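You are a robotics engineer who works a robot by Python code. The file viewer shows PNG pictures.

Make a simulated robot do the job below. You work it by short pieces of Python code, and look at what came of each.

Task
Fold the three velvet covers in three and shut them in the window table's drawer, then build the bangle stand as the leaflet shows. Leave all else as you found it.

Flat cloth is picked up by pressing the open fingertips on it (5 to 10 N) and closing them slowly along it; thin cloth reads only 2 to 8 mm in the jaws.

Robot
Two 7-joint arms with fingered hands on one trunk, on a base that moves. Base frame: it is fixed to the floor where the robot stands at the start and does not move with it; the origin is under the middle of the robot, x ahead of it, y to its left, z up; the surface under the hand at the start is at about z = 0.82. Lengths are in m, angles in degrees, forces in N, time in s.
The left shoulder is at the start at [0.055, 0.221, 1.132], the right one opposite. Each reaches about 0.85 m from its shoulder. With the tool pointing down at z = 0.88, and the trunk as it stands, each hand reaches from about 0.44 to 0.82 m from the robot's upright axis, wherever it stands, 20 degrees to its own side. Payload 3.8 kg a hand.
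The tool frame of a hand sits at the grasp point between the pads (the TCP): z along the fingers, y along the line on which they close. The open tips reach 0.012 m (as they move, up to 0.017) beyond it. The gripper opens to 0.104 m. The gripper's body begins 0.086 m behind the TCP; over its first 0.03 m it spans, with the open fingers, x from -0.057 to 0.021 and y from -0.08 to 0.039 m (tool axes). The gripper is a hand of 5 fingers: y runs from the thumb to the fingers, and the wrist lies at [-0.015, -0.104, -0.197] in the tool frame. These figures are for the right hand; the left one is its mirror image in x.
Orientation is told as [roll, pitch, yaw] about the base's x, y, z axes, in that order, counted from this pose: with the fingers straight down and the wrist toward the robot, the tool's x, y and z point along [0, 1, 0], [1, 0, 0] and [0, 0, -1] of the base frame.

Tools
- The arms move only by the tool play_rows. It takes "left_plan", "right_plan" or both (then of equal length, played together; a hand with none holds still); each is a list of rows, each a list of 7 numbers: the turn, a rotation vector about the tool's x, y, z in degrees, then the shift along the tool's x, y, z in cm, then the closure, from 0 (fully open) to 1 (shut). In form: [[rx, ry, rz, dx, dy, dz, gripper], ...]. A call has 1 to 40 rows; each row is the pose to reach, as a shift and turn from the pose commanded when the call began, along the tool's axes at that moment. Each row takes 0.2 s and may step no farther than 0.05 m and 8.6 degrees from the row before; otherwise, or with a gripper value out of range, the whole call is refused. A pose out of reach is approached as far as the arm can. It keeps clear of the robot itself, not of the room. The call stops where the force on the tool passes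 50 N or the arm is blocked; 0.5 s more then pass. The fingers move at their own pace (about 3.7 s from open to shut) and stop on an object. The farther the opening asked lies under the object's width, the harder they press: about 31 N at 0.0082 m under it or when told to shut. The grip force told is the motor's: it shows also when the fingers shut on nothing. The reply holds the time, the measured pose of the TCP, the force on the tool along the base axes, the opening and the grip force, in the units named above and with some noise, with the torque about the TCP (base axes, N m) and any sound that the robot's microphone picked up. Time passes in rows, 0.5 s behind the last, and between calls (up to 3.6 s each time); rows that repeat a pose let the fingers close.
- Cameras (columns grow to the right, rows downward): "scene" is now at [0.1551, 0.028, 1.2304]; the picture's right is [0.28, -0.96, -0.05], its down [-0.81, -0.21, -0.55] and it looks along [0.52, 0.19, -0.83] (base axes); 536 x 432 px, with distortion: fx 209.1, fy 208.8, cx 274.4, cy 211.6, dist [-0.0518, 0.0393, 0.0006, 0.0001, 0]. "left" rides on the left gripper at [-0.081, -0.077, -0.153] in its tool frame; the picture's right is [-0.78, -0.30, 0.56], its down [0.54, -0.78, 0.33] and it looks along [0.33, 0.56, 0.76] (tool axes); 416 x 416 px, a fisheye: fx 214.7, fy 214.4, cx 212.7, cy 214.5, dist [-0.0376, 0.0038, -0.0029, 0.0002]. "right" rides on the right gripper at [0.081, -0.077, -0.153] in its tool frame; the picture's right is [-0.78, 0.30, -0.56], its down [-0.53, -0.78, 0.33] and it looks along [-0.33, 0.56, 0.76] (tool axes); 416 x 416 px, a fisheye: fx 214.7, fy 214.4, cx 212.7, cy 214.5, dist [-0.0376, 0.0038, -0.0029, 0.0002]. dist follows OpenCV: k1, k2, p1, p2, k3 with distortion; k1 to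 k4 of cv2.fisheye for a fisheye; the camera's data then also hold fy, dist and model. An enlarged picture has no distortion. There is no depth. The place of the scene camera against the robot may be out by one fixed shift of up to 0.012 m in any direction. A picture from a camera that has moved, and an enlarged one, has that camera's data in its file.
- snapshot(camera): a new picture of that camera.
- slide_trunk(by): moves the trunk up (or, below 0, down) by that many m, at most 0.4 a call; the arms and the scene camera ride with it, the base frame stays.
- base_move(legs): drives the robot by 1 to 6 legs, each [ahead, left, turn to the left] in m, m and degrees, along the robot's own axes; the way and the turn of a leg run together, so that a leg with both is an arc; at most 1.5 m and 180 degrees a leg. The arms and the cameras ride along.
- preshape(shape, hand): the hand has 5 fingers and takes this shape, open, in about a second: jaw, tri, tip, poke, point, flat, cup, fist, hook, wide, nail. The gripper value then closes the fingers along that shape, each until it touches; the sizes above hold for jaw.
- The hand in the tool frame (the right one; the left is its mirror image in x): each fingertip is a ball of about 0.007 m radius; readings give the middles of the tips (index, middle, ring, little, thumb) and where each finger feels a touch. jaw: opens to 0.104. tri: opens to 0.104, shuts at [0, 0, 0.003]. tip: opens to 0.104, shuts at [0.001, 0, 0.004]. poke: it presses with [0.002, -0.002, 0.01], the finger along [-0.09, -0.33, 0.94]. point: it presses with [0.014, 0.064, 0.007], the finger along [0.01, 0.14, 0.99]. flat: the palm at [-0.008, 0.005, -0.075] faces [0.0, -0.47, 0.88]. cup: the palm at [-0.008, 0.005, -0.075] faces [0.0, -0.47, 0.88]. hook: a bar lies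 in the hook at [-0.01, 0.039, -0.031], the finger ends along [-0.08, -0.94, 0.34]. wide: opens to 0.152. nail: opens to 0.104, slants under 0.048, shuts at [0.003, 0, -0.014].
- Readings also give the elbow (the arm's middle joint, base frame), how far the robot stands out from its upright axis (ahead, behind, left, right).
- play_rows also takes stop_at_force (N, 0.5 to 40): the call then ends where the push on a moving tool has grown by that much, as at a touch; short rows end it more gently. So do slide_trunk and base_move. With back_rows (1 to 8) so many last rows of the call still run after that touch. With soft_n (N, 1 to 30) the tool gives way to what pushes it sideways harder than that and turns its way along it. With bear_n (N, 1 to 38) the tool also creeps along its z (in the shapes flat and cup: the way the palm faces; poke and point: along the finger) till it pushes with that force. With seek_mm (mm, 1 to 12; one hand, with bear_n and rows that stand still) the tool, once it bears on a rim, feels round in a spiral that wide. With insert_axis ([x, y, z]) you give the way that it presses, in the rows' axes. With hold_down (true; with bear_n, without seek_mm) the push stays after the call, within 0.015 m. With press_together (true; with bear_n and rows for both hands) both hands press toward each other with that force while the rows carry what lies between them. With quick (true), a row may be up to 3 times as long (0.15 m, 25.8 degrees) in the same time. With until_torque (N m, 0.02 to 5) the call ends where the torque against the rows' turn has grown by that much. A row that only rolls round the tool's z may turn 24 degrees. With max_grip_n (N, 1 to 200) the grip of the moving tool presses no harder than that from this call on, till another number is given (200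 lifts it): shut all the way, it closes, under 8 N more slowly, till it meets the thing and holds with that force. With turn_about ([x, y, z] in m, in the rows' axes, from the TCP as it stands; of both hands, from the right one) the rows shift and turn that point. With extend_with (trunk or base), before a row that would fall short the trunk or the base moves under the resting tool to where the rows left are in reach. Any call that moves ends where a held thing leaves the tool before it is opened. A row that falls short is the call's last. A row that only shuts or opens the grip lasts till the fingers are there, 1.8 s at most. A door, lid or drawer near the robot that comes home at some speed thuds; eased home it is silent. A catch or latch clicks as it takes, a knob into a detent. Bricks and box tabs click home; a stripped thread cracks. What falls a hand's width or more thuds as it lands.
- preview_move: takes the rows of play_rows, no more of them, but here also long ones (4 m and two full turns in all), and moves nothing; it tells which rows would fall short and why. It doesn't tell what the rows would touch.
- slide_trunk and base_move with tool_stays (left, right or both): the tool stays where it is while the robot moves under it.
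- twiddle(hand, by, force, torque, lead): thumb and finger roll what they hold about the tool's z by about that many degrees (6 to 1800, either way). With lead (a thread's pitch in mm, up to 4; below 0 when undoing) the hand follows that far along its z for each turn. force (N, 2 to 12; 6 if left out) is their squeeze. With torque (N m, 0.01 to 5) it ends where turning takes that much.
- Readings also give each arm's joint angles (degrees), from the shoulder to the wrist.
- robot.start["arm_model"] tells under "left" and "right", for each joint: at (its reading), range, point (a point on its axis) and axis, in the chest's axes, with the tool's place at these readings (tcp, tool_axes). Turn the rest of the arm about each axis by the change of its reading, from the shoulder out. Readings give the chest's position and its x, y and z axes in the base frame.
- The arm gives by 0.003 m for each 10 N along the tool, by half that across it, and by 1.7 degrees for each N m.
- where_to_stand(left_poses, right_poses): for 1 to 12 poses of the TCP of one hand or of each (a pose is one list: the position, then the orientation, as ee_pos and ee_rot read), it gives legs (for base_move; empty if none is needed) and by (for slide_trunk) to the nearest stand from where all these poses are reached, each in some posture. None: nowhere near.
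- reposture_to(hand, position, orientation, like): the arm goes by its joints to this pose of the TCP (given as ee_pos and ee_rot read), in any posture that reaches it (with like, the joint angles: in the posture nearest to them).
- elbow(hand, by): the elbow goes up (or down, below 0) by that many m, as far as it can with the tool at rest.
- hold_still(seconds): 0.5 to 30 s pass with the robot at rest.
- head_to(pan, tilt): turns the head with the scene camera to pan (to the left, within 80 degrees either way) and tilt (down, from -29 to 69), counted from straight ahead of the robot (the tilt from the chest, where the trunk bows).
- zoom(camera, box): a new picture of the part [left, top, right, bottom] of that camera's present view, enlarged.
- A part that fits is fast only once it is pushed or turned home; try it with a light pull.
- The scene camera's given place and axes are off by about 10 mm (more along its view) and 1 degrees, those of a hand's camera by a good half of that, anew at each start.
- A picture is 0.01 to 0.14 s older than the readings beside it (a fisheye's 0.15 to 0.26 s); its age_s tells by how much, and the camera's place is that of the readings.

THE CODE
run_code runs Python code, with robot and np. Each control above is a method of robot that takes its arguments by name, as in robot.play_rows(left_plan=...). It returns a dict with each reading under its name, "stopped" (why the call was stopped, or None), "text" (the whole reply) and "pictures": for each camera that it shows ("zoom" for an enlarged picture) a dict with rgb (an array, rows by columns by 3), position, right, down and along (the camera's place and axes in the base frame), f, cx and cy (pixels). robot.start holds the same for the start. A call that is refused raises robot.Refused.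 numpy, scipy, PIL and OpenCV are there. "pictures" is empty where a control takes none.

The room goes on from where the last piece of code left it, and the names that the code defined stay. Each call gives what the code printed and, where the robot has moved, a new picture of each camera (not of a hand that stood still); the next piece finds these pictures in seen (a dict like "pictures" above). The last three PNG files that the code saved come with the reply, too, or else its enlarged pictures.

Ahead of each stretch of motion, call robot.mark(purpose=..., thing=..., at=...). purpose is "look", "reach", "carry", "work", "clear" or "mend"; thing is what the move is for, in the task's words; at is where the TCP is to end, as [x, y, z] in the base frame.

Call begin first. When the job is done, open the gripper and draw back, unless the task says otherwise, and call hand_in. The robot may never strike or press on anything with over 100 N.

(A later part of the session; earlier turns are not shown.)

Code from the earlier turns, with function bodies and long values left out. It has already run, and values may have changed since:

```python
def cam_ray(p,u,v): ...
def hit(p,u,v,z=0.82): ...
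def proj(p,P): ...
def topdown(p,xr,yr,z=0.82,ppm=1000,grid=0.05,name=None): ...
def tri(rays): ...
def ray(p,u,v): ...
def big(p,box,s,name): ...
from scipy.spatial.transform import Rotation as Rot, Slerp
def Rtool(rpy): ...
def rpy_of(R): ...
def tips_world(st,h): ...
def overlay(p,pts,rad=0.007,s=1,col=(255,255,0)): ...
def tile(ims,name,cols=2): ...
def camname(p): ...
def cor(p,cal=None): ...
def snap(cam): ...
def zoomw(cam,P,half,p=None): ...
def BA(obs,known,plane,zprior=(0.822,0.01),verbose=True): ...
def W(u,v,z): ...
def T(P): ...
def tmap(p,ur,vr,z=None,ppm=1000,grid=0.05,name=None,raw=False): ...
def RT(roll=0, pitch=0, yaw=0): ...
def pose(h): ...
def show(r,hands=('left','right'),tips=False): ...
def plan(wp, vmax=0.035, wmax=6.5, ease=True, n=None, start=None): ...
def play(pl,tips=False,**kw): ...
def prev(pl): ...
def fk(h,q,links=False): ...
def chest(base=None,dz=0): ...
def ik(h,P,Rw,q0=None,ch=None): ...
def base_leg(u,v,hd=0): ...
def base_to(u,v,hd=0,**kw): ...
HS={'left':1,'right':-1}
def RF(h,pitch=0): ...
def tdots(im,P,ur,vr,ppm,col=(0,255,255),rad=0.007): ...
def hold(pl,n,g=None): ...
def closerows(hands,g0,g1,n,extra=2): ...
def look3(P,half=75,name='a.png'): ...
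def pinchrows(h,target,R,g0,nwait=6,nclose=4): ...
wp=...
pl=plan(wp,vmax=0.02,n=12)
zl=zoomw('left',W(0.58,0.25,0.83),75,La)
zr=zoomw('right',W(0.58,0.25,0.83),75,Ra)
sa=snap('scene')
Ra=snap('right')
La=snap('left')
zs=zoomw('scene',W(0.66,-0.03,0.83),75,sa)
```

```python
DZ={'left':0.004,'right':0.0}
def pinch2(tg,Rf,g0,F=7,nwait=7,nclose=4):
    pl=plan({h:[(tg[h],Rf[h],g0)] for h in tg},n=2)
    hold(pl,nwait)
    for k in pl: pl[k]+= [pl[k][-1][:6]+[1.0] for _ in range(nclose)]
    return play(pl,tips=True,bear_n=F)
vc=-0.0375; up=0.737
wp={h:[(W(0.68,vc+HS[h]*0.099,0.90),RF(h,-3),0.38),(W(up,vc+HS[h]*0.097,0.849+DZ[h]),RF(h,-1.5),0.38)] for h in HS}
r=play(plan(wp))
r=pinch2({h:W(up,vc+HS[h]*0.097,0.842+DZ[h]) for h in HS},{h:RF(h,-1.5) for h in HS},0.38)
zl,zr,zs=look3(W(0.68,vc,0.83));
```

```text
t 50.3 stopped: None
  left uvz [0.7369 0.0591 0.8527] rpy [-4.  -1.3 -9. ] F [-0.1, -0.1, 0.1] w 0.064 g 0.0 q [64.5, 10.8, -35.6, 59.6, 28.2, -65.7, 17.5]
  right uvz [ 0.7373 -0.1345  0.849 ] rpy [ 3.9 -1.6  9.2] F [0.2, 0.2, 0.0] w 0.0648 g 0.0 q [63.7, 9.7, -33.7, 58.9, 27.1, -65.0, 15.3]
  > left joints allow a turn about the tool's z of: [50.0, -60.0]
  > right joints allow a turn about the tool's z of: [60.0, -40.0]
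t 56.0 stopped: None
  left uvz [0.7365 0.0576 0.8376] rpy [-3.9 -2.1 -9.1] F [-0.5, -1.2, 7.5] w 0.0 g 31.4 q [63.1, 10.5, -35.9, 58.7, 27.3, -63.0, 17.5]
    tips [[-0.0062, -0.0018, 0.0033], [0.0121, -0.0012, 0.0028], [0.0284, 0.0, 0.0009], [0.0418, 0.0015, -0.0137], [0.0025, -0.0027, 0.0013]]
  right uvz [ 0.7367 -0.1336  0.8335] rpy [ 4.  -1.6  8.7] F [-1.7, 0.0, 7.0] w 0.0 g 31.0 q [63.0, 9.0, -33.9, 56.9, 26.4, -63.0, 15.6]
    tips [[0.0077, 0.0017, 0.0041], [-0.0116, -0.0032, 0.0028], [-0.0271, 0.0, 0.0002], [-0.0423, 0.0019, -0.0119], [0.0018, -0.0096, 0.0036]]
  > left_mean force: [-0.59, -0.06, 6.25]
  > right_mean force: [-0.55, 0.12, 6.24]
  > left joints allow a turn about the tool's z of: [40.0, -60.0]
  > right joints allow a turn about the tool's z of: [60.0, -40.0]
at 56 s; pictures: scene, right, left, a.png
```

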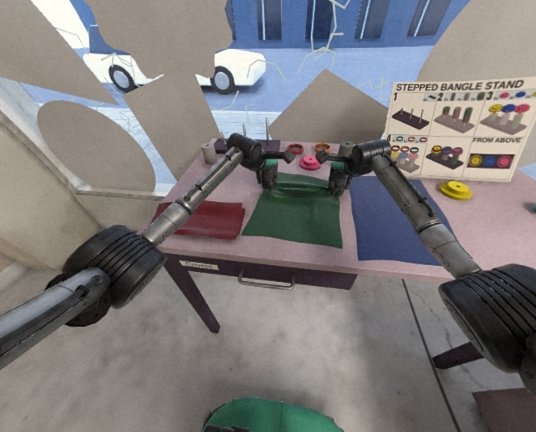

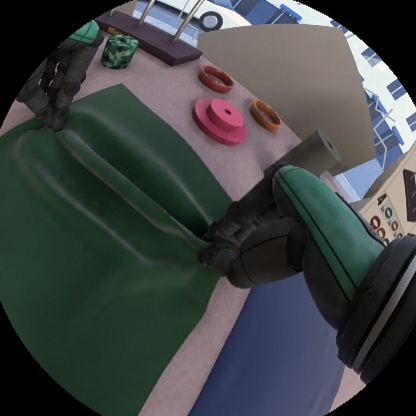

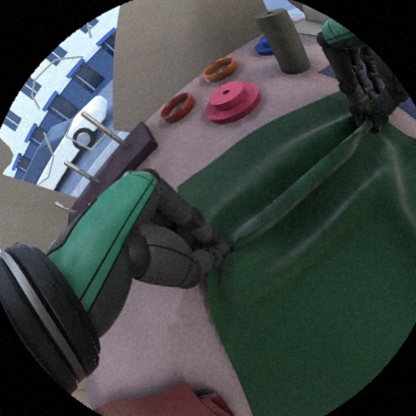

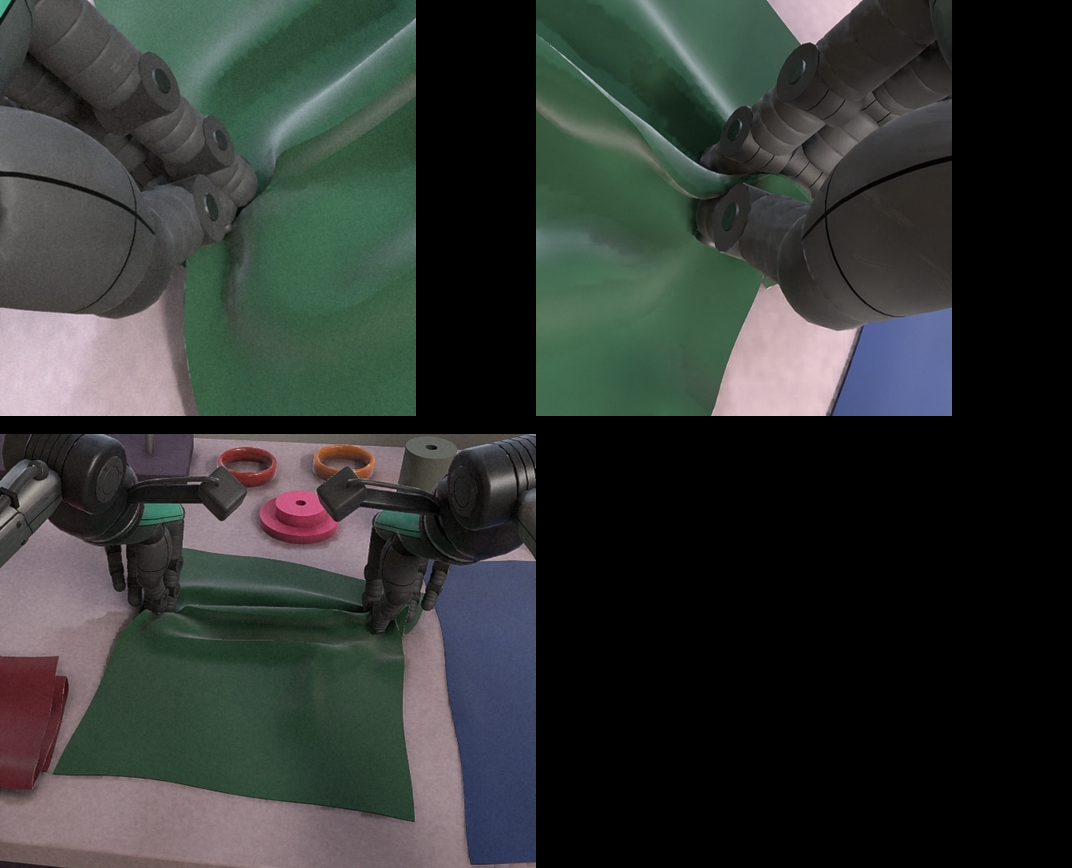

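```python
zo=zoomw('left',pose('right')[0],32); zo2=zoomw('right',pose('left')[0],32); zo3=zoomw('scene',pose('left')[0],20); zo4=zoomw('left',pose('left')[0],30)
tile([zo['rgb'],zo2['rgb'],zo3['rgb'],zo4['rgb']],'b.png')
tmap(zs,(0.45,0.92),(-0.23,0.17),ppm=1300,name='a.png');
```

```text
at 56 s; pictures: b.png, a.png
```

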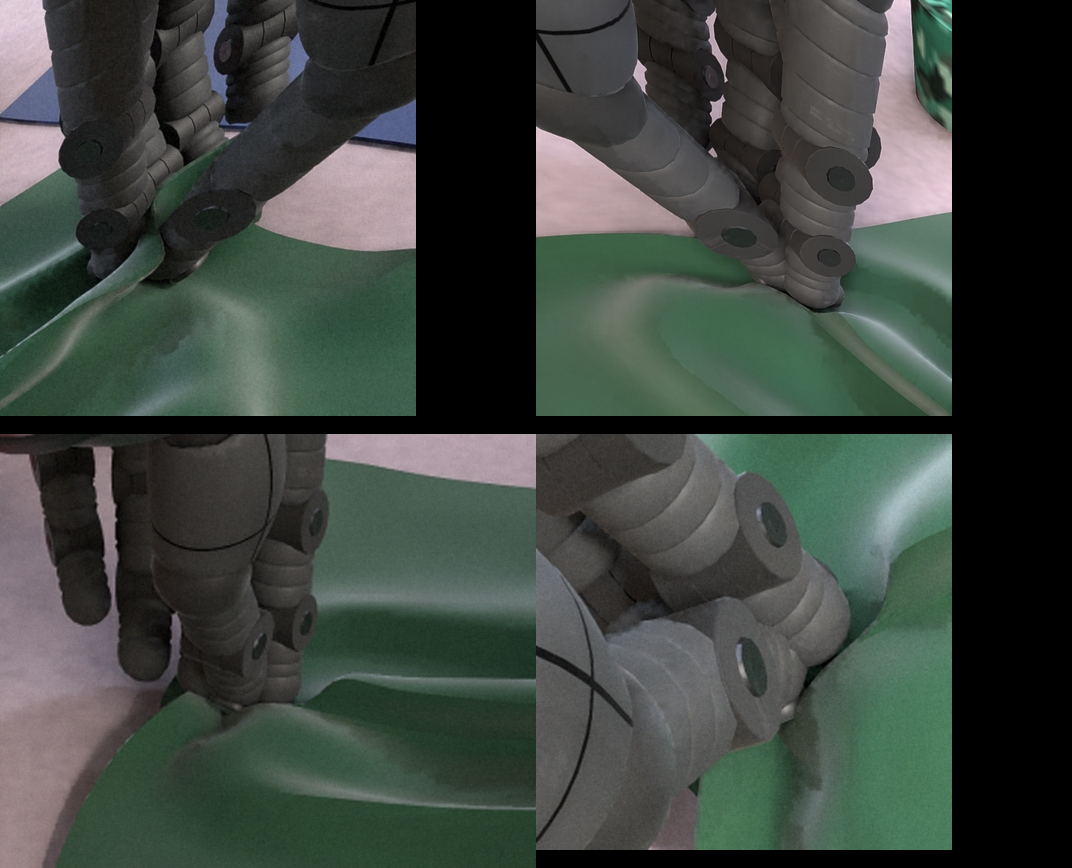

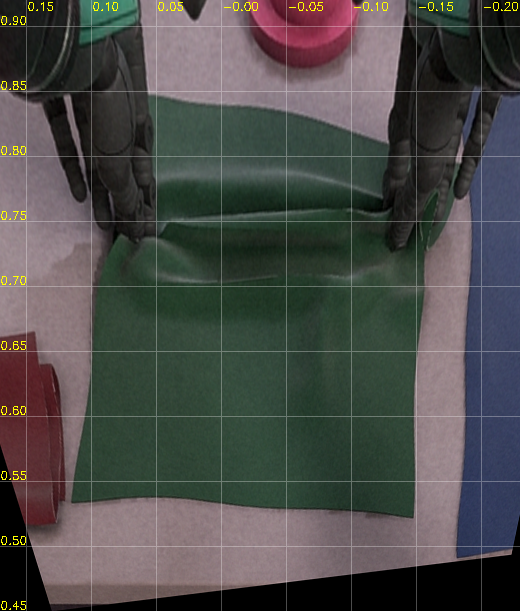

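```python
robot.mark(purpose='mend',thing='green velvet cover',at=W(0.73,0.053,0.838).tolist())
wp={'left':[(W(0.739,0.058,0.858),RF('left',-2),0.85),(W(0.737,0.057,0.872),RF('left',-2),0.6),(W(0.732,0.054,0.866),RF('left',-2),0.33)]}
r=play(hold(plan(wp),1),tips=True)
zl,zr,zs=look3(W(0.70,vc,0.83),60);
zo2=zoomw('right',W(0.73,0.04,0.84),45)
tile([zo2['rgb'],tdots(tmap(zs,(0.6,0.9),(-0.2,0.15),ppm=1400),tips_world(r,'left'),(0.6,0.9),(-0.2,0.15),1400)],'b.png')
```

```text
t 59.5 stopped: None
  left uvz [0.7327 0.0548 0.8613] rpy [-3.9 -1.8 -9. ] F [-0.2, 0.0, 0.0] w 0.0703 g 0.2 q [64.0, 10.8, -35.4, 61.9, 27.3, -67.0, 18.4]
    tips [[-0.0061, 0.0423, 0.0045], [0.0109, 0.0426, 0.0039], [0.0276, 0.0421, 0.0], [0.0417, 0.0439, -0.0129], [-0.0005, -0.043, 0.0028]]
  > left joints allow a turn about the tool's z of: [50.0, -60.0]
at 60 s; pictures: scene, left, a.png, b.png
```

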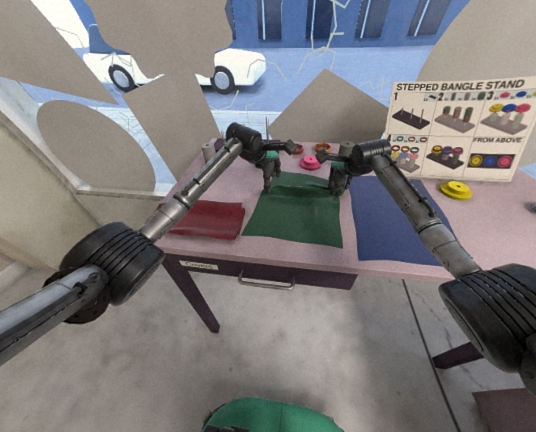

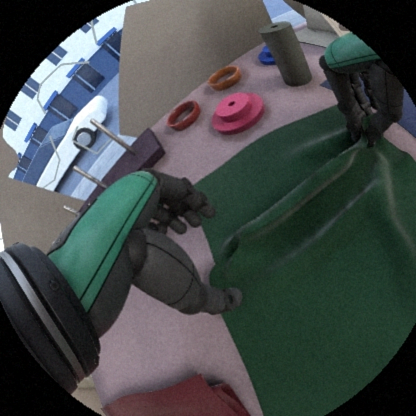

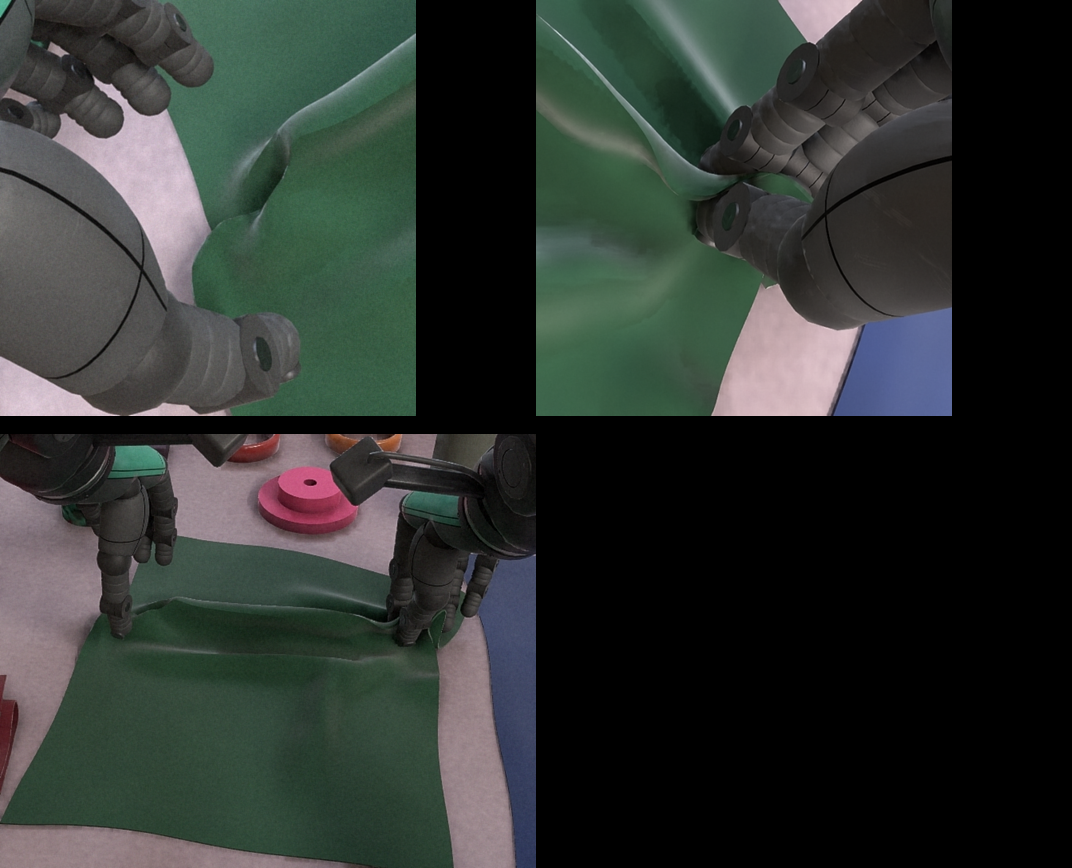

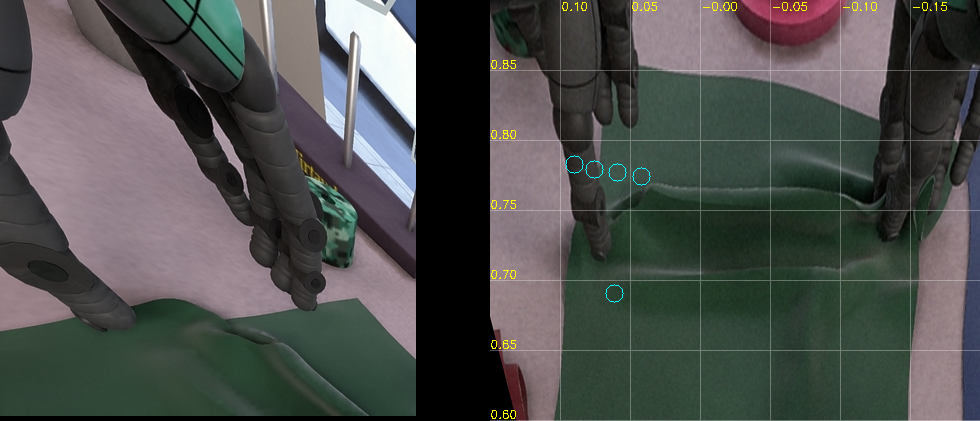

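```python
r=pinch2({'left':W(0.733,0.046,0.849)},{'left':RF('left',-1)},0.33,F=5,nwait=6)
zo2=zoomw('right',pose('left')[0],32); zo4=zoomw('left',pose('left')[0],45); zs=zoomw('scene',W(0.68,vc,0.83),75)
tile([zo2['rgb'],zo4['rgb'],zs['rgb']],'b.png')
```

```text
t 65.1 stopped: None
  left uvz [0.7337 0.0449 0.8387] rpy [-4.1 -1.  -9.1] F [-0.5, 0.1, 4.3] w 0.0 g 31.4 q [63.7, 8.8, -35.9, 57.9, 26.7, -64.2, 18.2]
    tips [[-0.0069, 0.0018, 0.0039], [0.0099, 0.0001, 0.0043], [0.0269, 0.0008, 0.0009], [0.0437, 0.001, -0.0129], [0.0004, -0.0087, 0.0035]]
  > left_mean force: [-0.51, 0.19, 4.2]
  > right_mean force: [-0.85, 0.11, 7.18]
  > left joints allow a turn about the tool's z of: [40.0, -60.0]
at 65 s; pictures: scene, left, b.png
```

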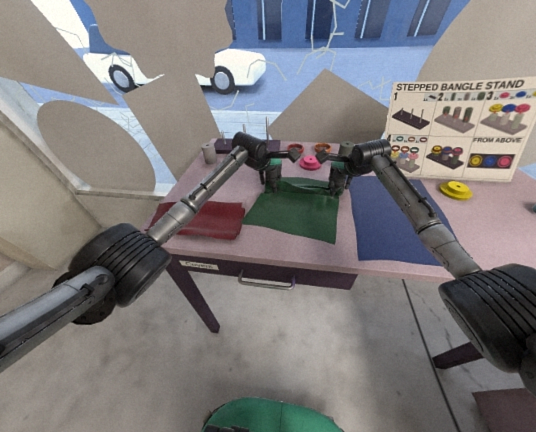

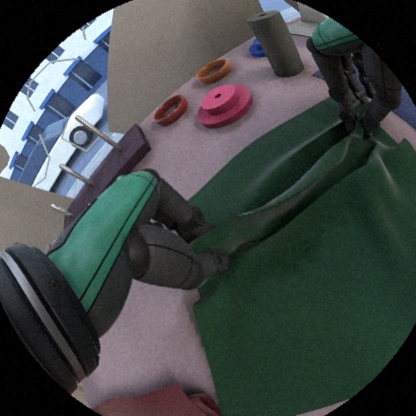

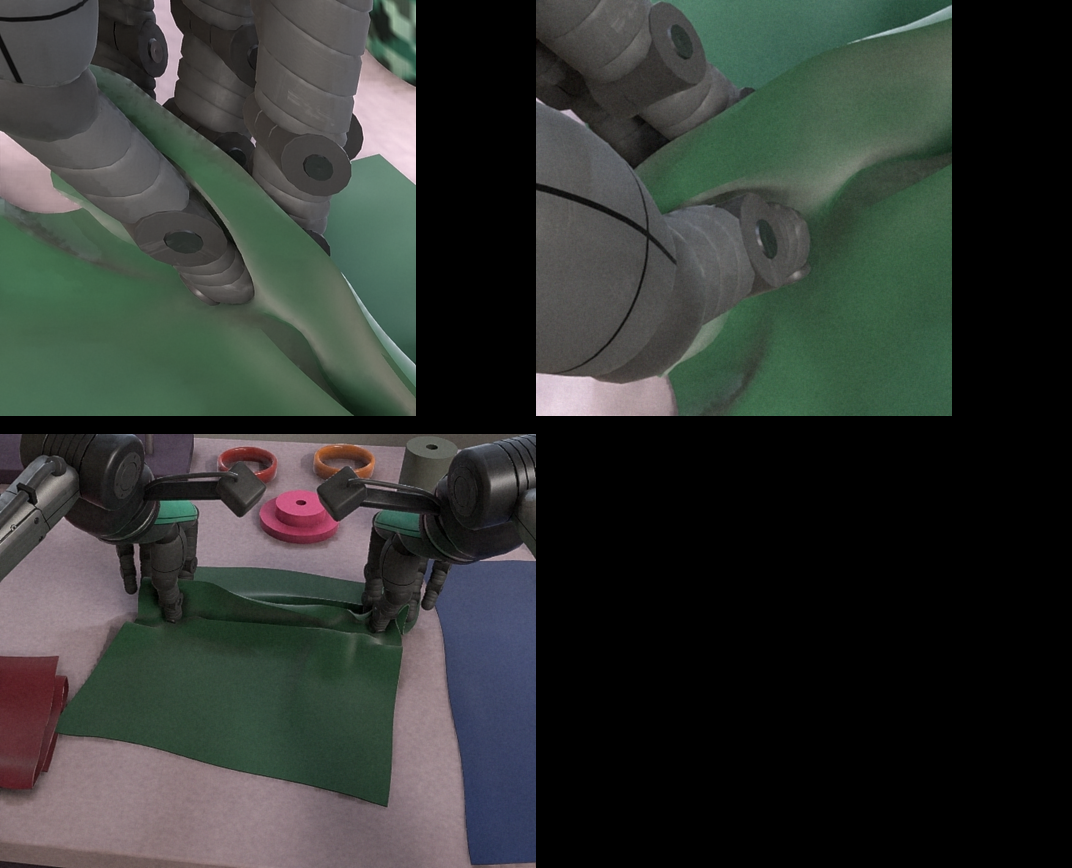

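```python
robot.mark(purpose='work',thing='green velvet cover',at=W(0.57,-0.137,0.846).tolist())
wp={'left':[(W(0.733,0.045,0.872),RF('left',-3),1.0),(W(0.690,0.045,0.920),RF('left',-10),1.0)],
    'right':[(W(0.732,-0.135,0.882),RF('right',-3),1.0),(W(0.685,-0.139,0.942),RF('right',-10),1.0)]}
r=play(plan(wp,vmax=0.02))
zl,zr,zs=look3(W(0.66,vc,0.85),85)
Ra=snap('right'); La=snap('left')
tile([tmap(p,(0.45,0.92),(-0.23,0.17),ppm=1000) for p in (La,zs,Ra)],'b.png',3)
```

```text
t 67.9 stopped: None
  left uvz [0.6901 0.0446 0.9167] rpy [-3.8 -9.9 -8.6] F [0.1, 0.3, -0.7] w 0.0 g 31.2 q [56.6, 16.6, -34.5, 86.8, 21.4, -73.9, 26.5]
  right uvz [ 0.6854 -0.1402  0.9366] rpy [ 4.  -9.9  8.9] F [-0.1, 0.1, -0.5] w 0.0 g 31.6 q [56.4, 18.0, -30.8, 89.2, 23.8, -76.4, 22.8]
  > left joints allow a turn about the tool's z of: [90.0, -100.0]
  > right joints allow a turn about the tool's z of: [110.0, -90.0]
at 68 s; pictures: scene, right, left, a.png, b.png
```

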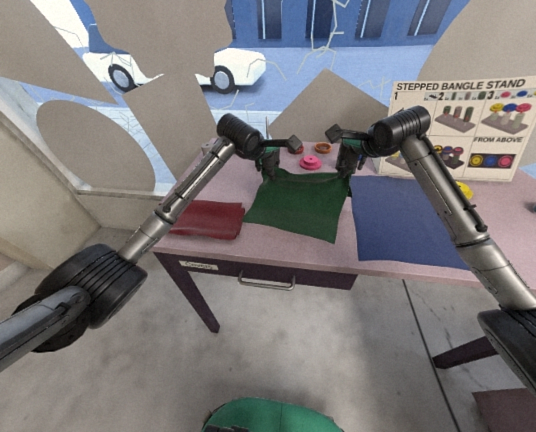

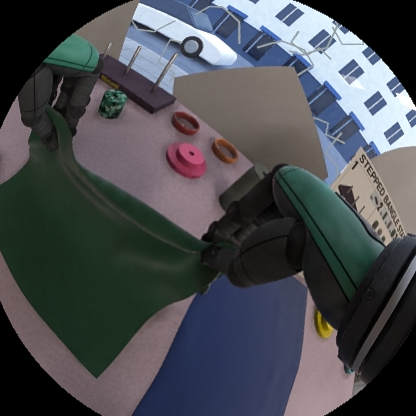

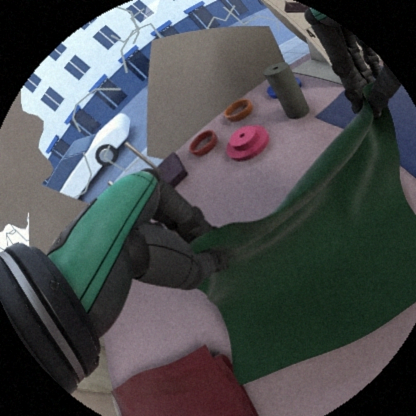

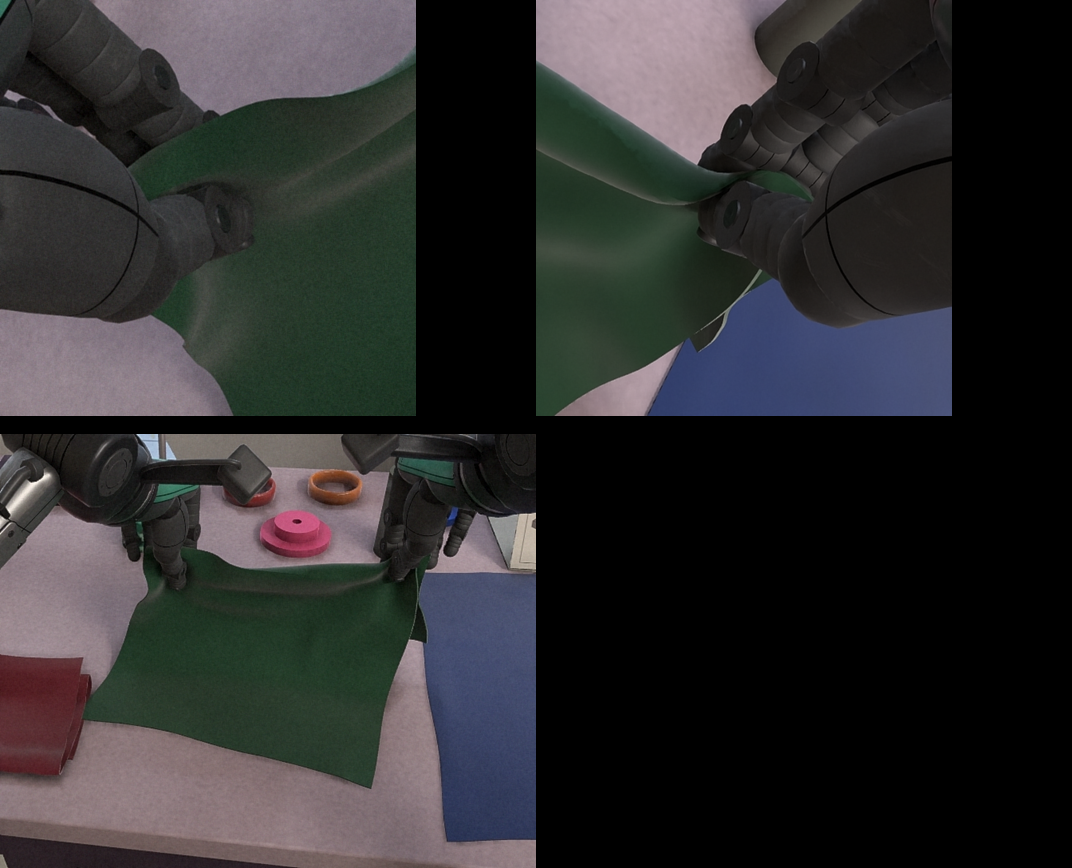

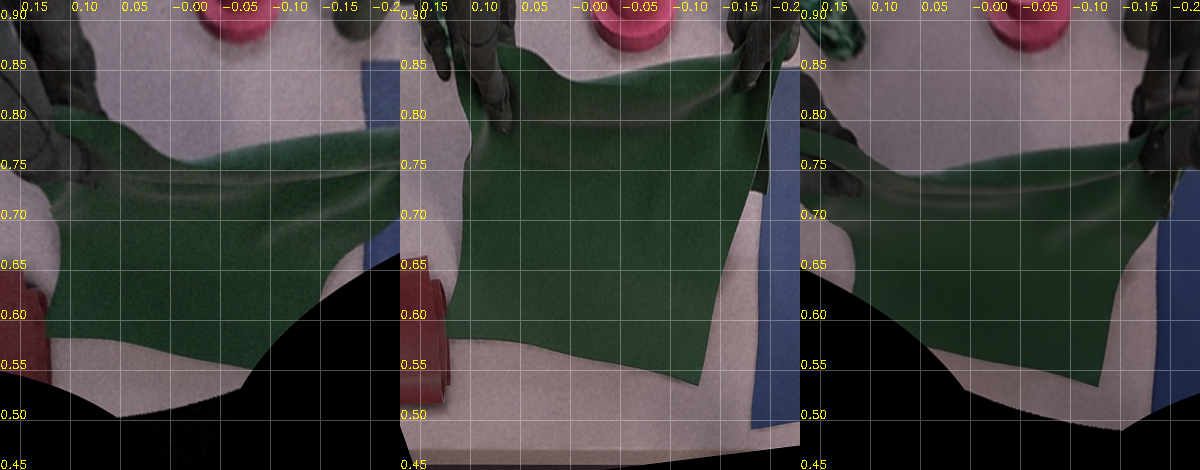

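```python
zsR=zoomw('scene',W(0.66,-0.16,0.87),32); zsL=zoomw('scene',W(0.66,0.09,0.87),32)
zrR=zoomw('right',W(0.66,-0.16,0.86),50); zlL=zoomw('left',W(0.66,0.09,0.86),50)
tile([zsL['rgb'],zsR['rgb'],zlL['rgb'],zrR['rgb']],'a.png')
X,e=tri([ray(cor(zs),426,641-434),ray(cor(zr),697-536,351)]); print(T(X),e)
```

```text
[ 0.6814 -0.1807  0.8582] [0.0008556746714239179, 0.0008556746714239579]
at 68 s; pictures: a.png
```

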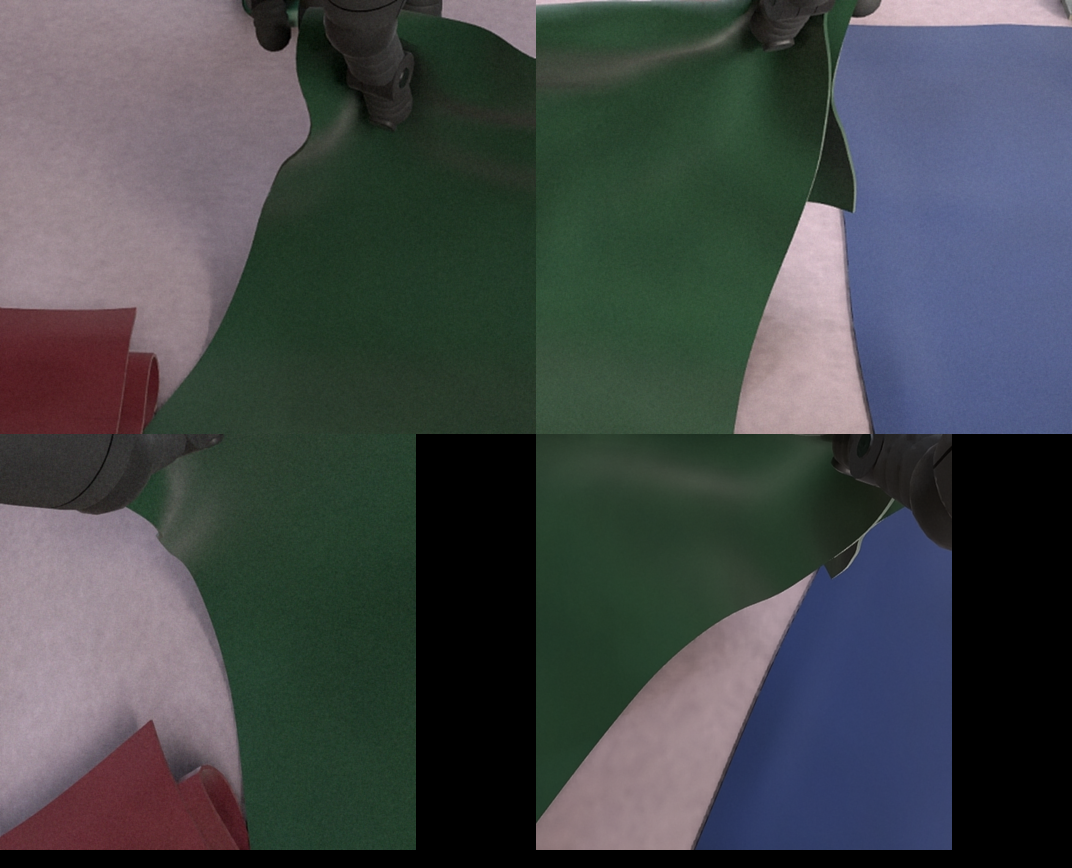

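```python
def RFy(h,pitch,yaw): return Rot.from_euler('z',yaw,degrees=True).as_matrix()@RF(h,pitch)
wp={'left':[(W(0.660,0.060,0.890),RFy('left',-16,-5),1.0),(W(0.620,0.073,0.851),RFy('left',-20,-9),1.0)],
    'right':[(W(0.622,-0.118,0.898),RFy('right',-16,-5),1.0),(W(0.565,-0.102,0.847),RFy('right',-20,-9),1.0)]}
pl=plan(wp,vmax=0.018)
r=play(pl)
zl,zr,zs=look3(W(0.60,-0.01,0.83),70)
```

```text
t 70.6 stopped: None
  left uvz [0.6192 0.0736 0.8509] rpy [ -7.1 -19.2 -17.6] F [0.4, 0.0, -0.6] w 0.0 g 30.7 q [33.5, 31.5, -31.4, 107.7, 21.7, -55.5, 22.9]
  right uvz [ 0.5647 -0.1018  0.8474] rpy [  1.1 -20.4   0.7] F [0.0, 0.4, 0.3] w 0.0 g 30.7 q [29.8, 23.1, -40.9, 116.9, -8.0, -74.2, 47.1]
  > left joints allow a turn about the tool's z of: [190.0, -130.0]
  > right joints allow a turn about the tool's z of: [90.0, -240.0]
at 71 s; pictures: scene, right, left, a.png
```

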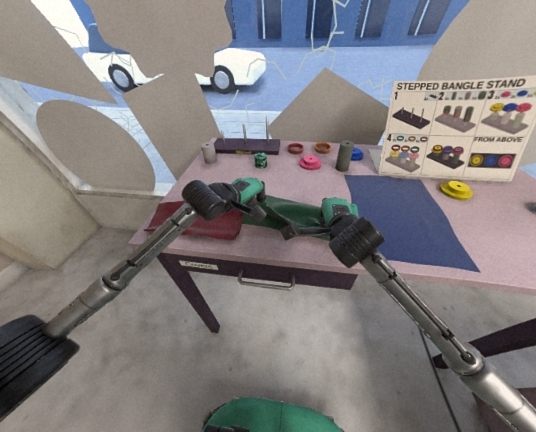

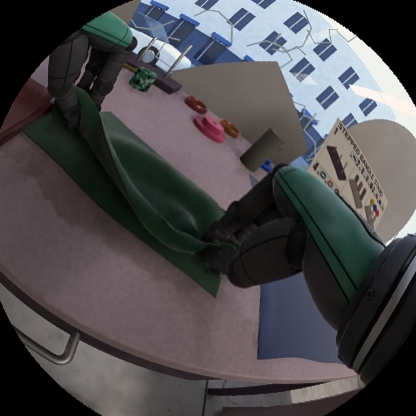

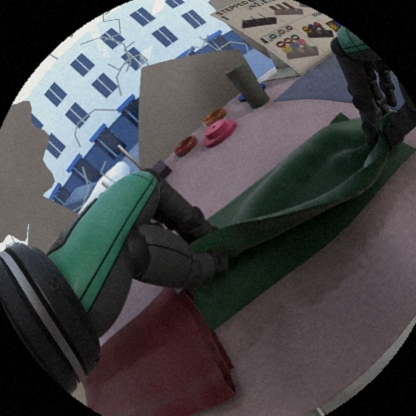

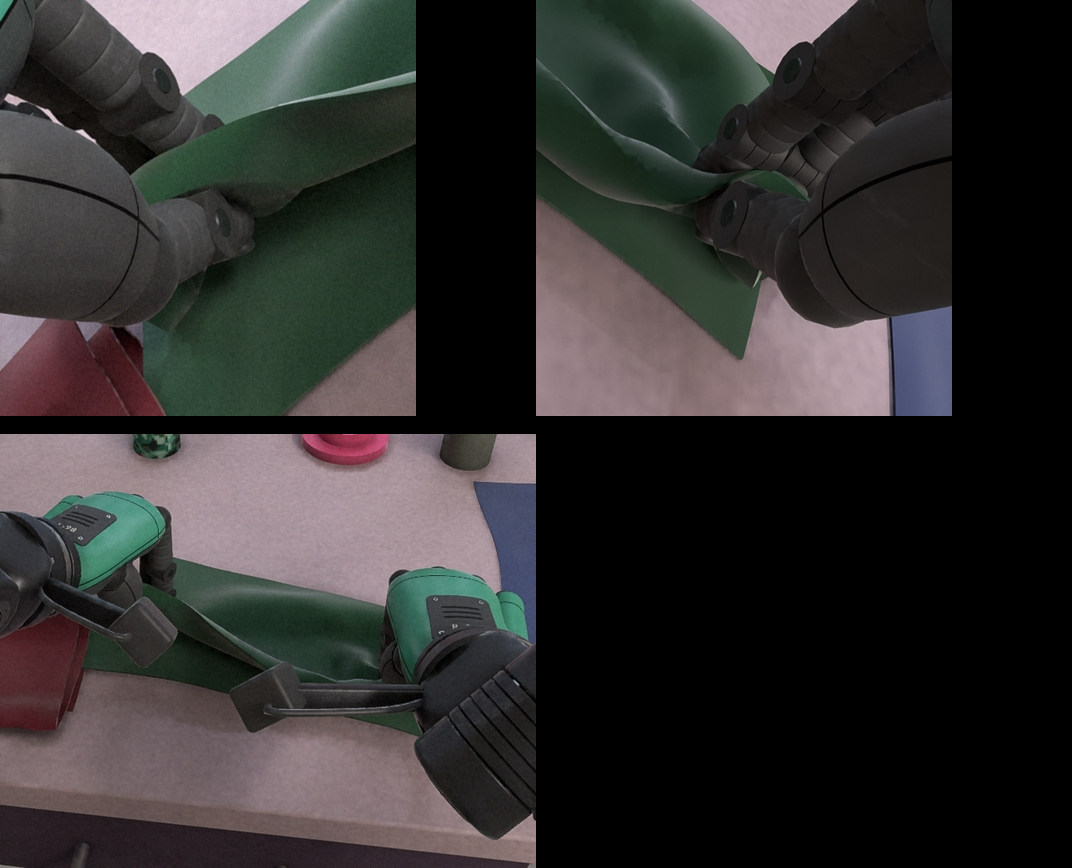

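```python
robot.mark(purpose='clear',thing='green velvet cover',at=W(0.56,-0.135,0.925).tolist())
wp={'left':[(W(0.613,0.074,0.857),RFy('left',-18,-9),0.72),(W(0.590,0.078,0.885),RFy('left',-12,-7),0.52),(W(0.575,0.072,0.929),RF('left',-6),0.30)],
    'right':[(W(0.560,-0.101,0.852),RFy('right',-18,-9),0.72),(W(0.555,-0.108,0.881),RFy('right',-12,-7),0.52),(W(0.56,-0.130,0.925),RF('right',-6),0.30)]}
r=play(plan(wp,vmax=0.02,n=13))
def inspect(uc,vc,z=0.83,du=0.17):
    sa=snap('scene'); zs=zoomw('scene',W(uc,vc,z),60,sa); Ra=snap('right'); La=snap('left')
    tile([tmap(p,(uc-du,uc+du),(vc-0.2,vc+0.2),z=z-0.005,ppm=1000) for p in (La,zs,Ra)],'a.png',3)
    zl=zoomw('left',W(uc,vc,z),80,La); zr=zoomw('right',W(uc,vc,z),80,Ra)
    tile([zl['rgb'],zr['rgb'],zs['rgb']],'b.png'); return zl,zr,zs
inspect(0.61,-0.01);
```

```text
t 73.7 stopped: None
  left uvz [0.576  0.0719 0.9291] rpy [-4.2 -5.8 -9.2] F [0.0, 0.1, -0.1] w 0.0714 g 0.1 q [45.9, 28.7, -31.1, 114.7, 27.7, -88.1, 33.3]
  right uvz [ 0.5604 -0.1298  0.9251] rpy [ 3.8 -6.2  8.8] F [-0.1, 0.3, -0.1] w 0.0707 g 0.2 q [41.5, 22.6, -28.7, 117.4, 21.2, -91.5, 30.5]
  > left joints allow a turn about the tool's z of: [200.0, -50.0]
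  > right joints allow a turn about the tool's z of: [60.0, -210.0]
at 74 s; pictures: scene, right, left, a.png, b.png
```

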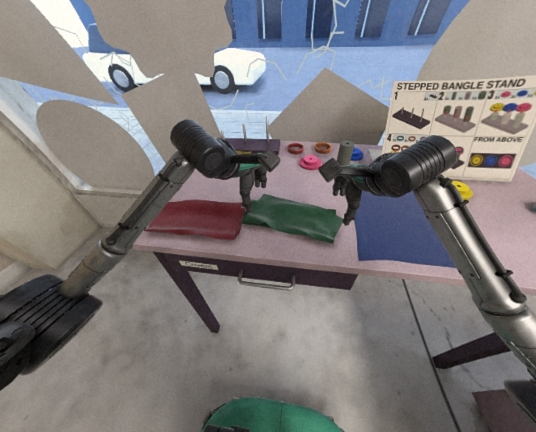

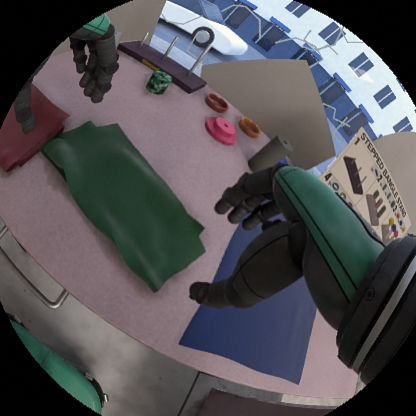

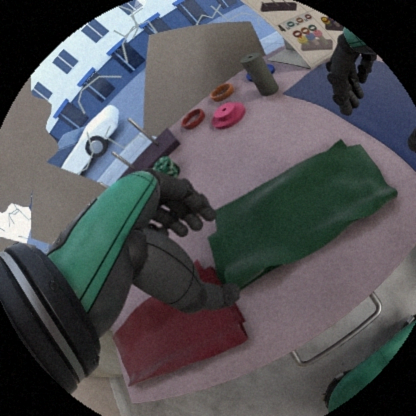

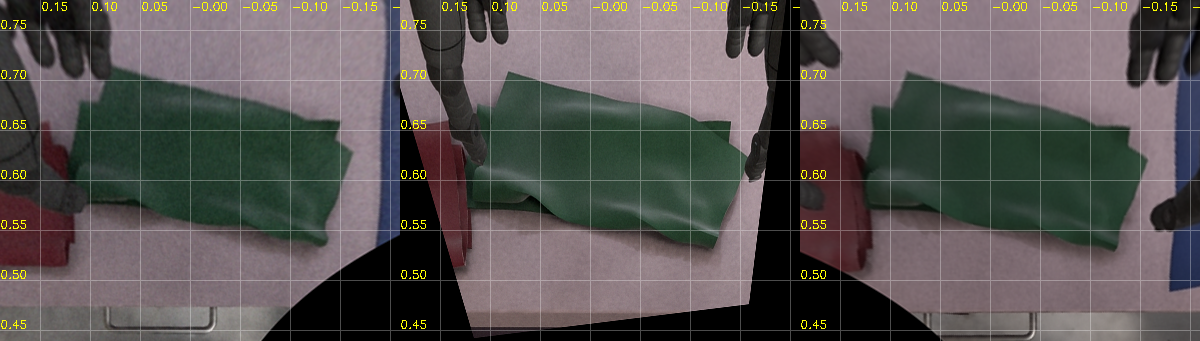

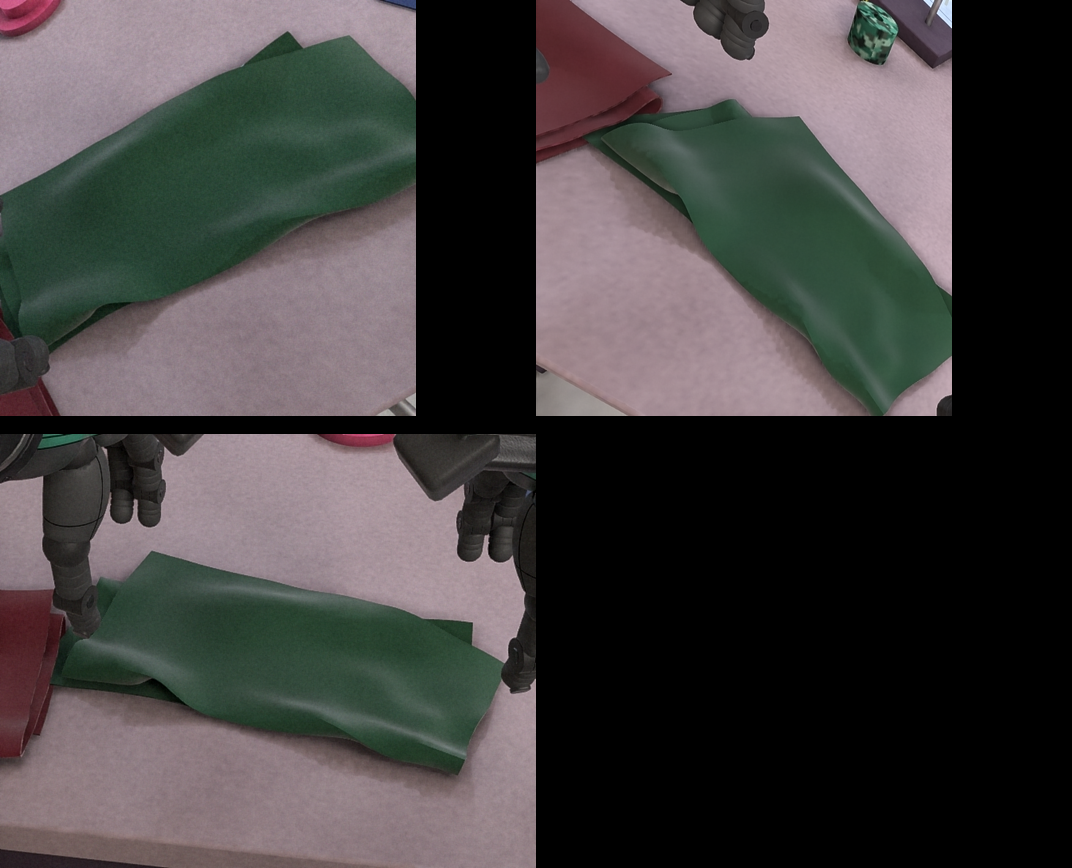

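```python
robot.mark(purpose='reach',thing='blue velvet cover',at=W(0.735,-0.41,0.834).tolist())
base_to(0.025,-0.275)
sa=snap('scene'); Ra=snap('right'); La=snap('left'); zs=zoomw('scene',W(0.66,-0.31,0.83),75,sa)
tile([tmap(p,(0.45,0.92),(-0.52,-0.12),ppm=1000) for p in (La,zs,Ra)],'a.png',3)
sc6,R6,L6=sa,Ra,La
tmap(sc6,(-0.2,1.2),(-1.3,0.3),z=0.83,ppm=500,grid=0.1,name='b.png');
```

```text
t 76.2 stopped: None
  left uvz [ 0.5808 -0.1658  0.9293] rpy [-4.3 -5.8 -9. ] F [0.1, 0.4, 0.1] w 0.0724 g 0.0 q [45.8, 28.7, -31.0, 114.8, 27.7, -88.1, 33.3]
  right uvz [ 0.5658 -0.368   0.9248] rpy [ 3.8 -6.2  9. ] F [0.0, 0.4, -0.2] w 0.0714 g 0.1 q [41.4, 22.6, -28.7, 117.4, 21.2, -91.5, 30.6]
leg [ 0.006 -0.243  0.2  ] base uv [ 0.0254 -0.2742] -0.09999999999999964 stands [0.62, 0.34, 0.42, 0.39]
at 76 s; pictures: scene, right, left, a.png, b.png
```

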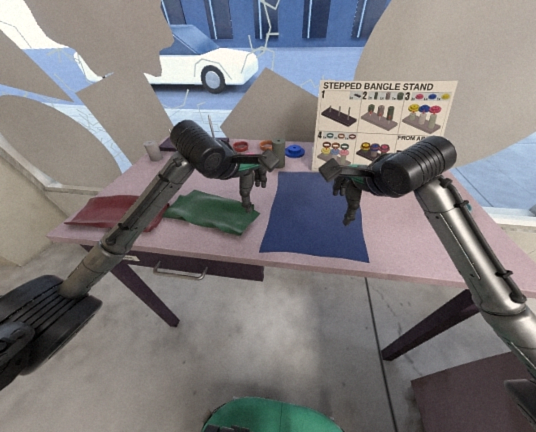

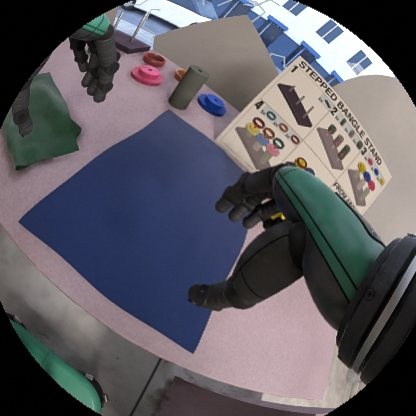

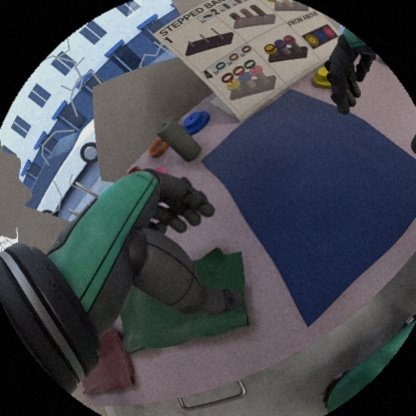

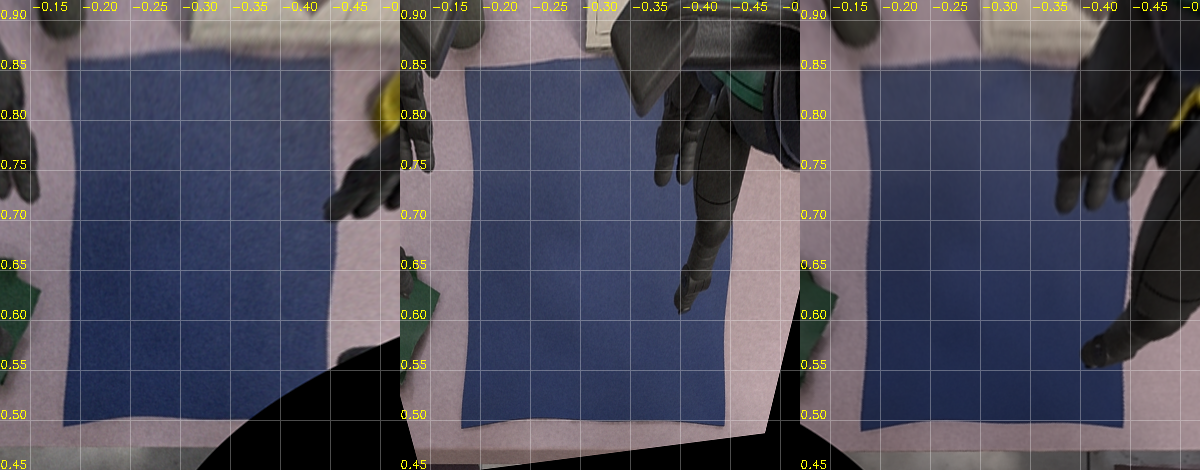

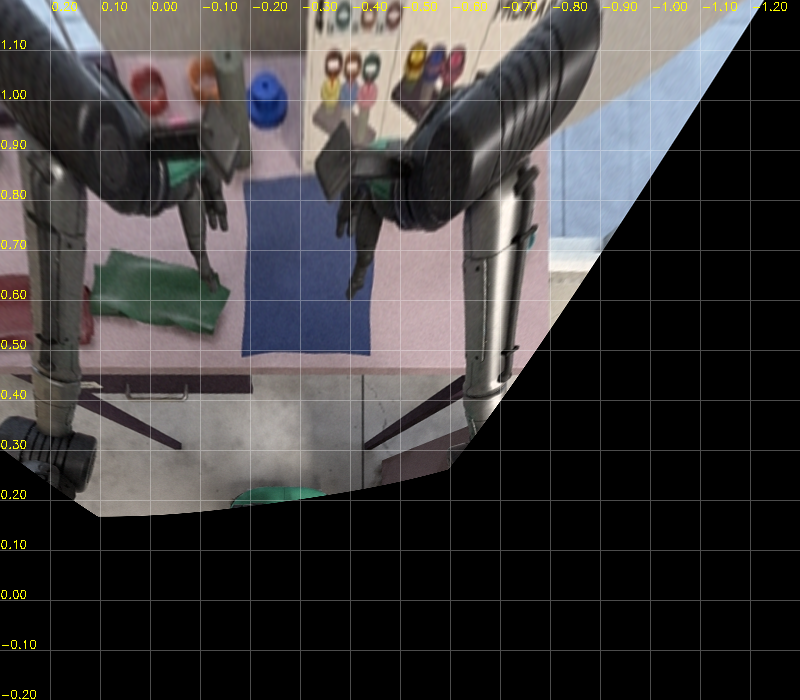

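```python
z6a=zoomw('scene',W(0.97,-0.17,0.85),40,sc6); z6b=zoomw('right',W(0.95,-0.17,0.85),45,R6); z6c=zoomw('left',W(0.95,-0.17,0.85),45,L6)
z6d=robot.zoom(camera='scene',box=[315,78,460,170])['pictures']['zoom']; z6d['cam']='scene'
vc=-0.322; up=0.737; PT={'left':-0.3,'right':-1.8}
wp={h:[(W(0.68,vc+HS[h]*0.105+0.01,0.90),RF(h,-3),0.28),(W(up,vc+HS[h]*0.095,0.849+DZ[h]),RF(h,PT[h]),0.28)] for h in HS}
pl=plan(wp); prev(pl)
r=play(pl)
r=pinch2({h:W(up,vc+HS[h]*0.095,0.842+DZ[h]) for h in HS},{h:RF(h,PT[h]) for h in HS},0.28,F=6)
zl,zr,zs=look3(W(0.68,vc,0.83));
tile([z6a['rgb'],z6d['rgb'],z6b['rgb'],z6c['rgb']],'b.png')
```

```text
preview 8 rows: every row is in reach
left fingertips at the last pose, as now bent (base frame): [[0.805, -0.124, 0.85], [0.806, -0.107, 0.849], [0.806, -0.09, 0.851], [0.807, -0.075, 0.864], [0.718, -0.117, 0.849]]
right fingertips at the last pose, as now bent (base frame): [[0.829, -0.286, 0.848], [0.835, -0.302, 0.847], [0.84, -0.319, 0.849], [0.845, -0.333, 0.862], [0.748, -0.318, 0.845]]
t 78.2 stopped: None
  left uvz [ 0.7367 -0.2276  0.8534] rpy [-3.8 -0.4 -9. ] F [-0.4, 0.0, 0.4] w 0.0738 g 0.1 q [66.4, 5.5, -38.1, 56.7, 25.4, -66.5, 21.5]
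  right uvz [ 0.7375 -0.4176  0.8487] rpy [ 4.  -1.7  9. ] F [0.3, 0.1, 0.0] w 0.0731 g 0.0 q [60.0, 13.2, -27.8, 63.5, 27.4, -67.1, 10.8]
  > left joints allow a turn about the tool's z of: [50.0, -50.0]
  > right joints allow a turn about the tool's z of: [70.0, -50.0]
t 84.5 stopped: None
  left uvz [ 0.7366 -0.228   0.8378] rpy [-3.9 -0.5 -9. ] F [0.7, 0.4, 7.0] w 0.0 g 30.9 q [65.5, 5.0, -38.2, 54.8, 25.0, -64.1, 21.1]
    tips [[-0.007, 0.0001, 0.0028], [0.0068, 0.0037, 0.0044], [0.0269, -0.0004, 0.0014], [0.0428, 0.04, -0.0118], [0.002, -0.0088, 0.002]]
  right uvz [ 0.7363 -0.4148  0.834 ] rpy [ 4.1 -2.   9. ] F [-0.4, 0.3, 5.0] w 0.0 g 30.8 q [58.8, 12.8, -28.1, 62.5, 26.8, -64.8, 10.8]
    tips [[0.0059, 0.0015, 0.0029], [-0.0106, -0.0005, 0.003], [-0.0267, 0.0006, 0.0003], [-0.0427, 0.0379, -0.0122], [-0.0006, -0.0093, 0.0033]]
  > left_mean force: [-0.26, 0.11, 5.44]
  > left_touch: [-, [0.011, 0.0027, 0.0123], -, -, -]
  > right_mean force: [-0.72, 0.05, 5.25]
  > left joints allow a turn about the tool's z of: [40.0, -50.0]
  > right joints allow a turn about the tool's z of: [70.0, -50.0]
at 85 s; pictures: scene, right, left, a.png, b.png
```

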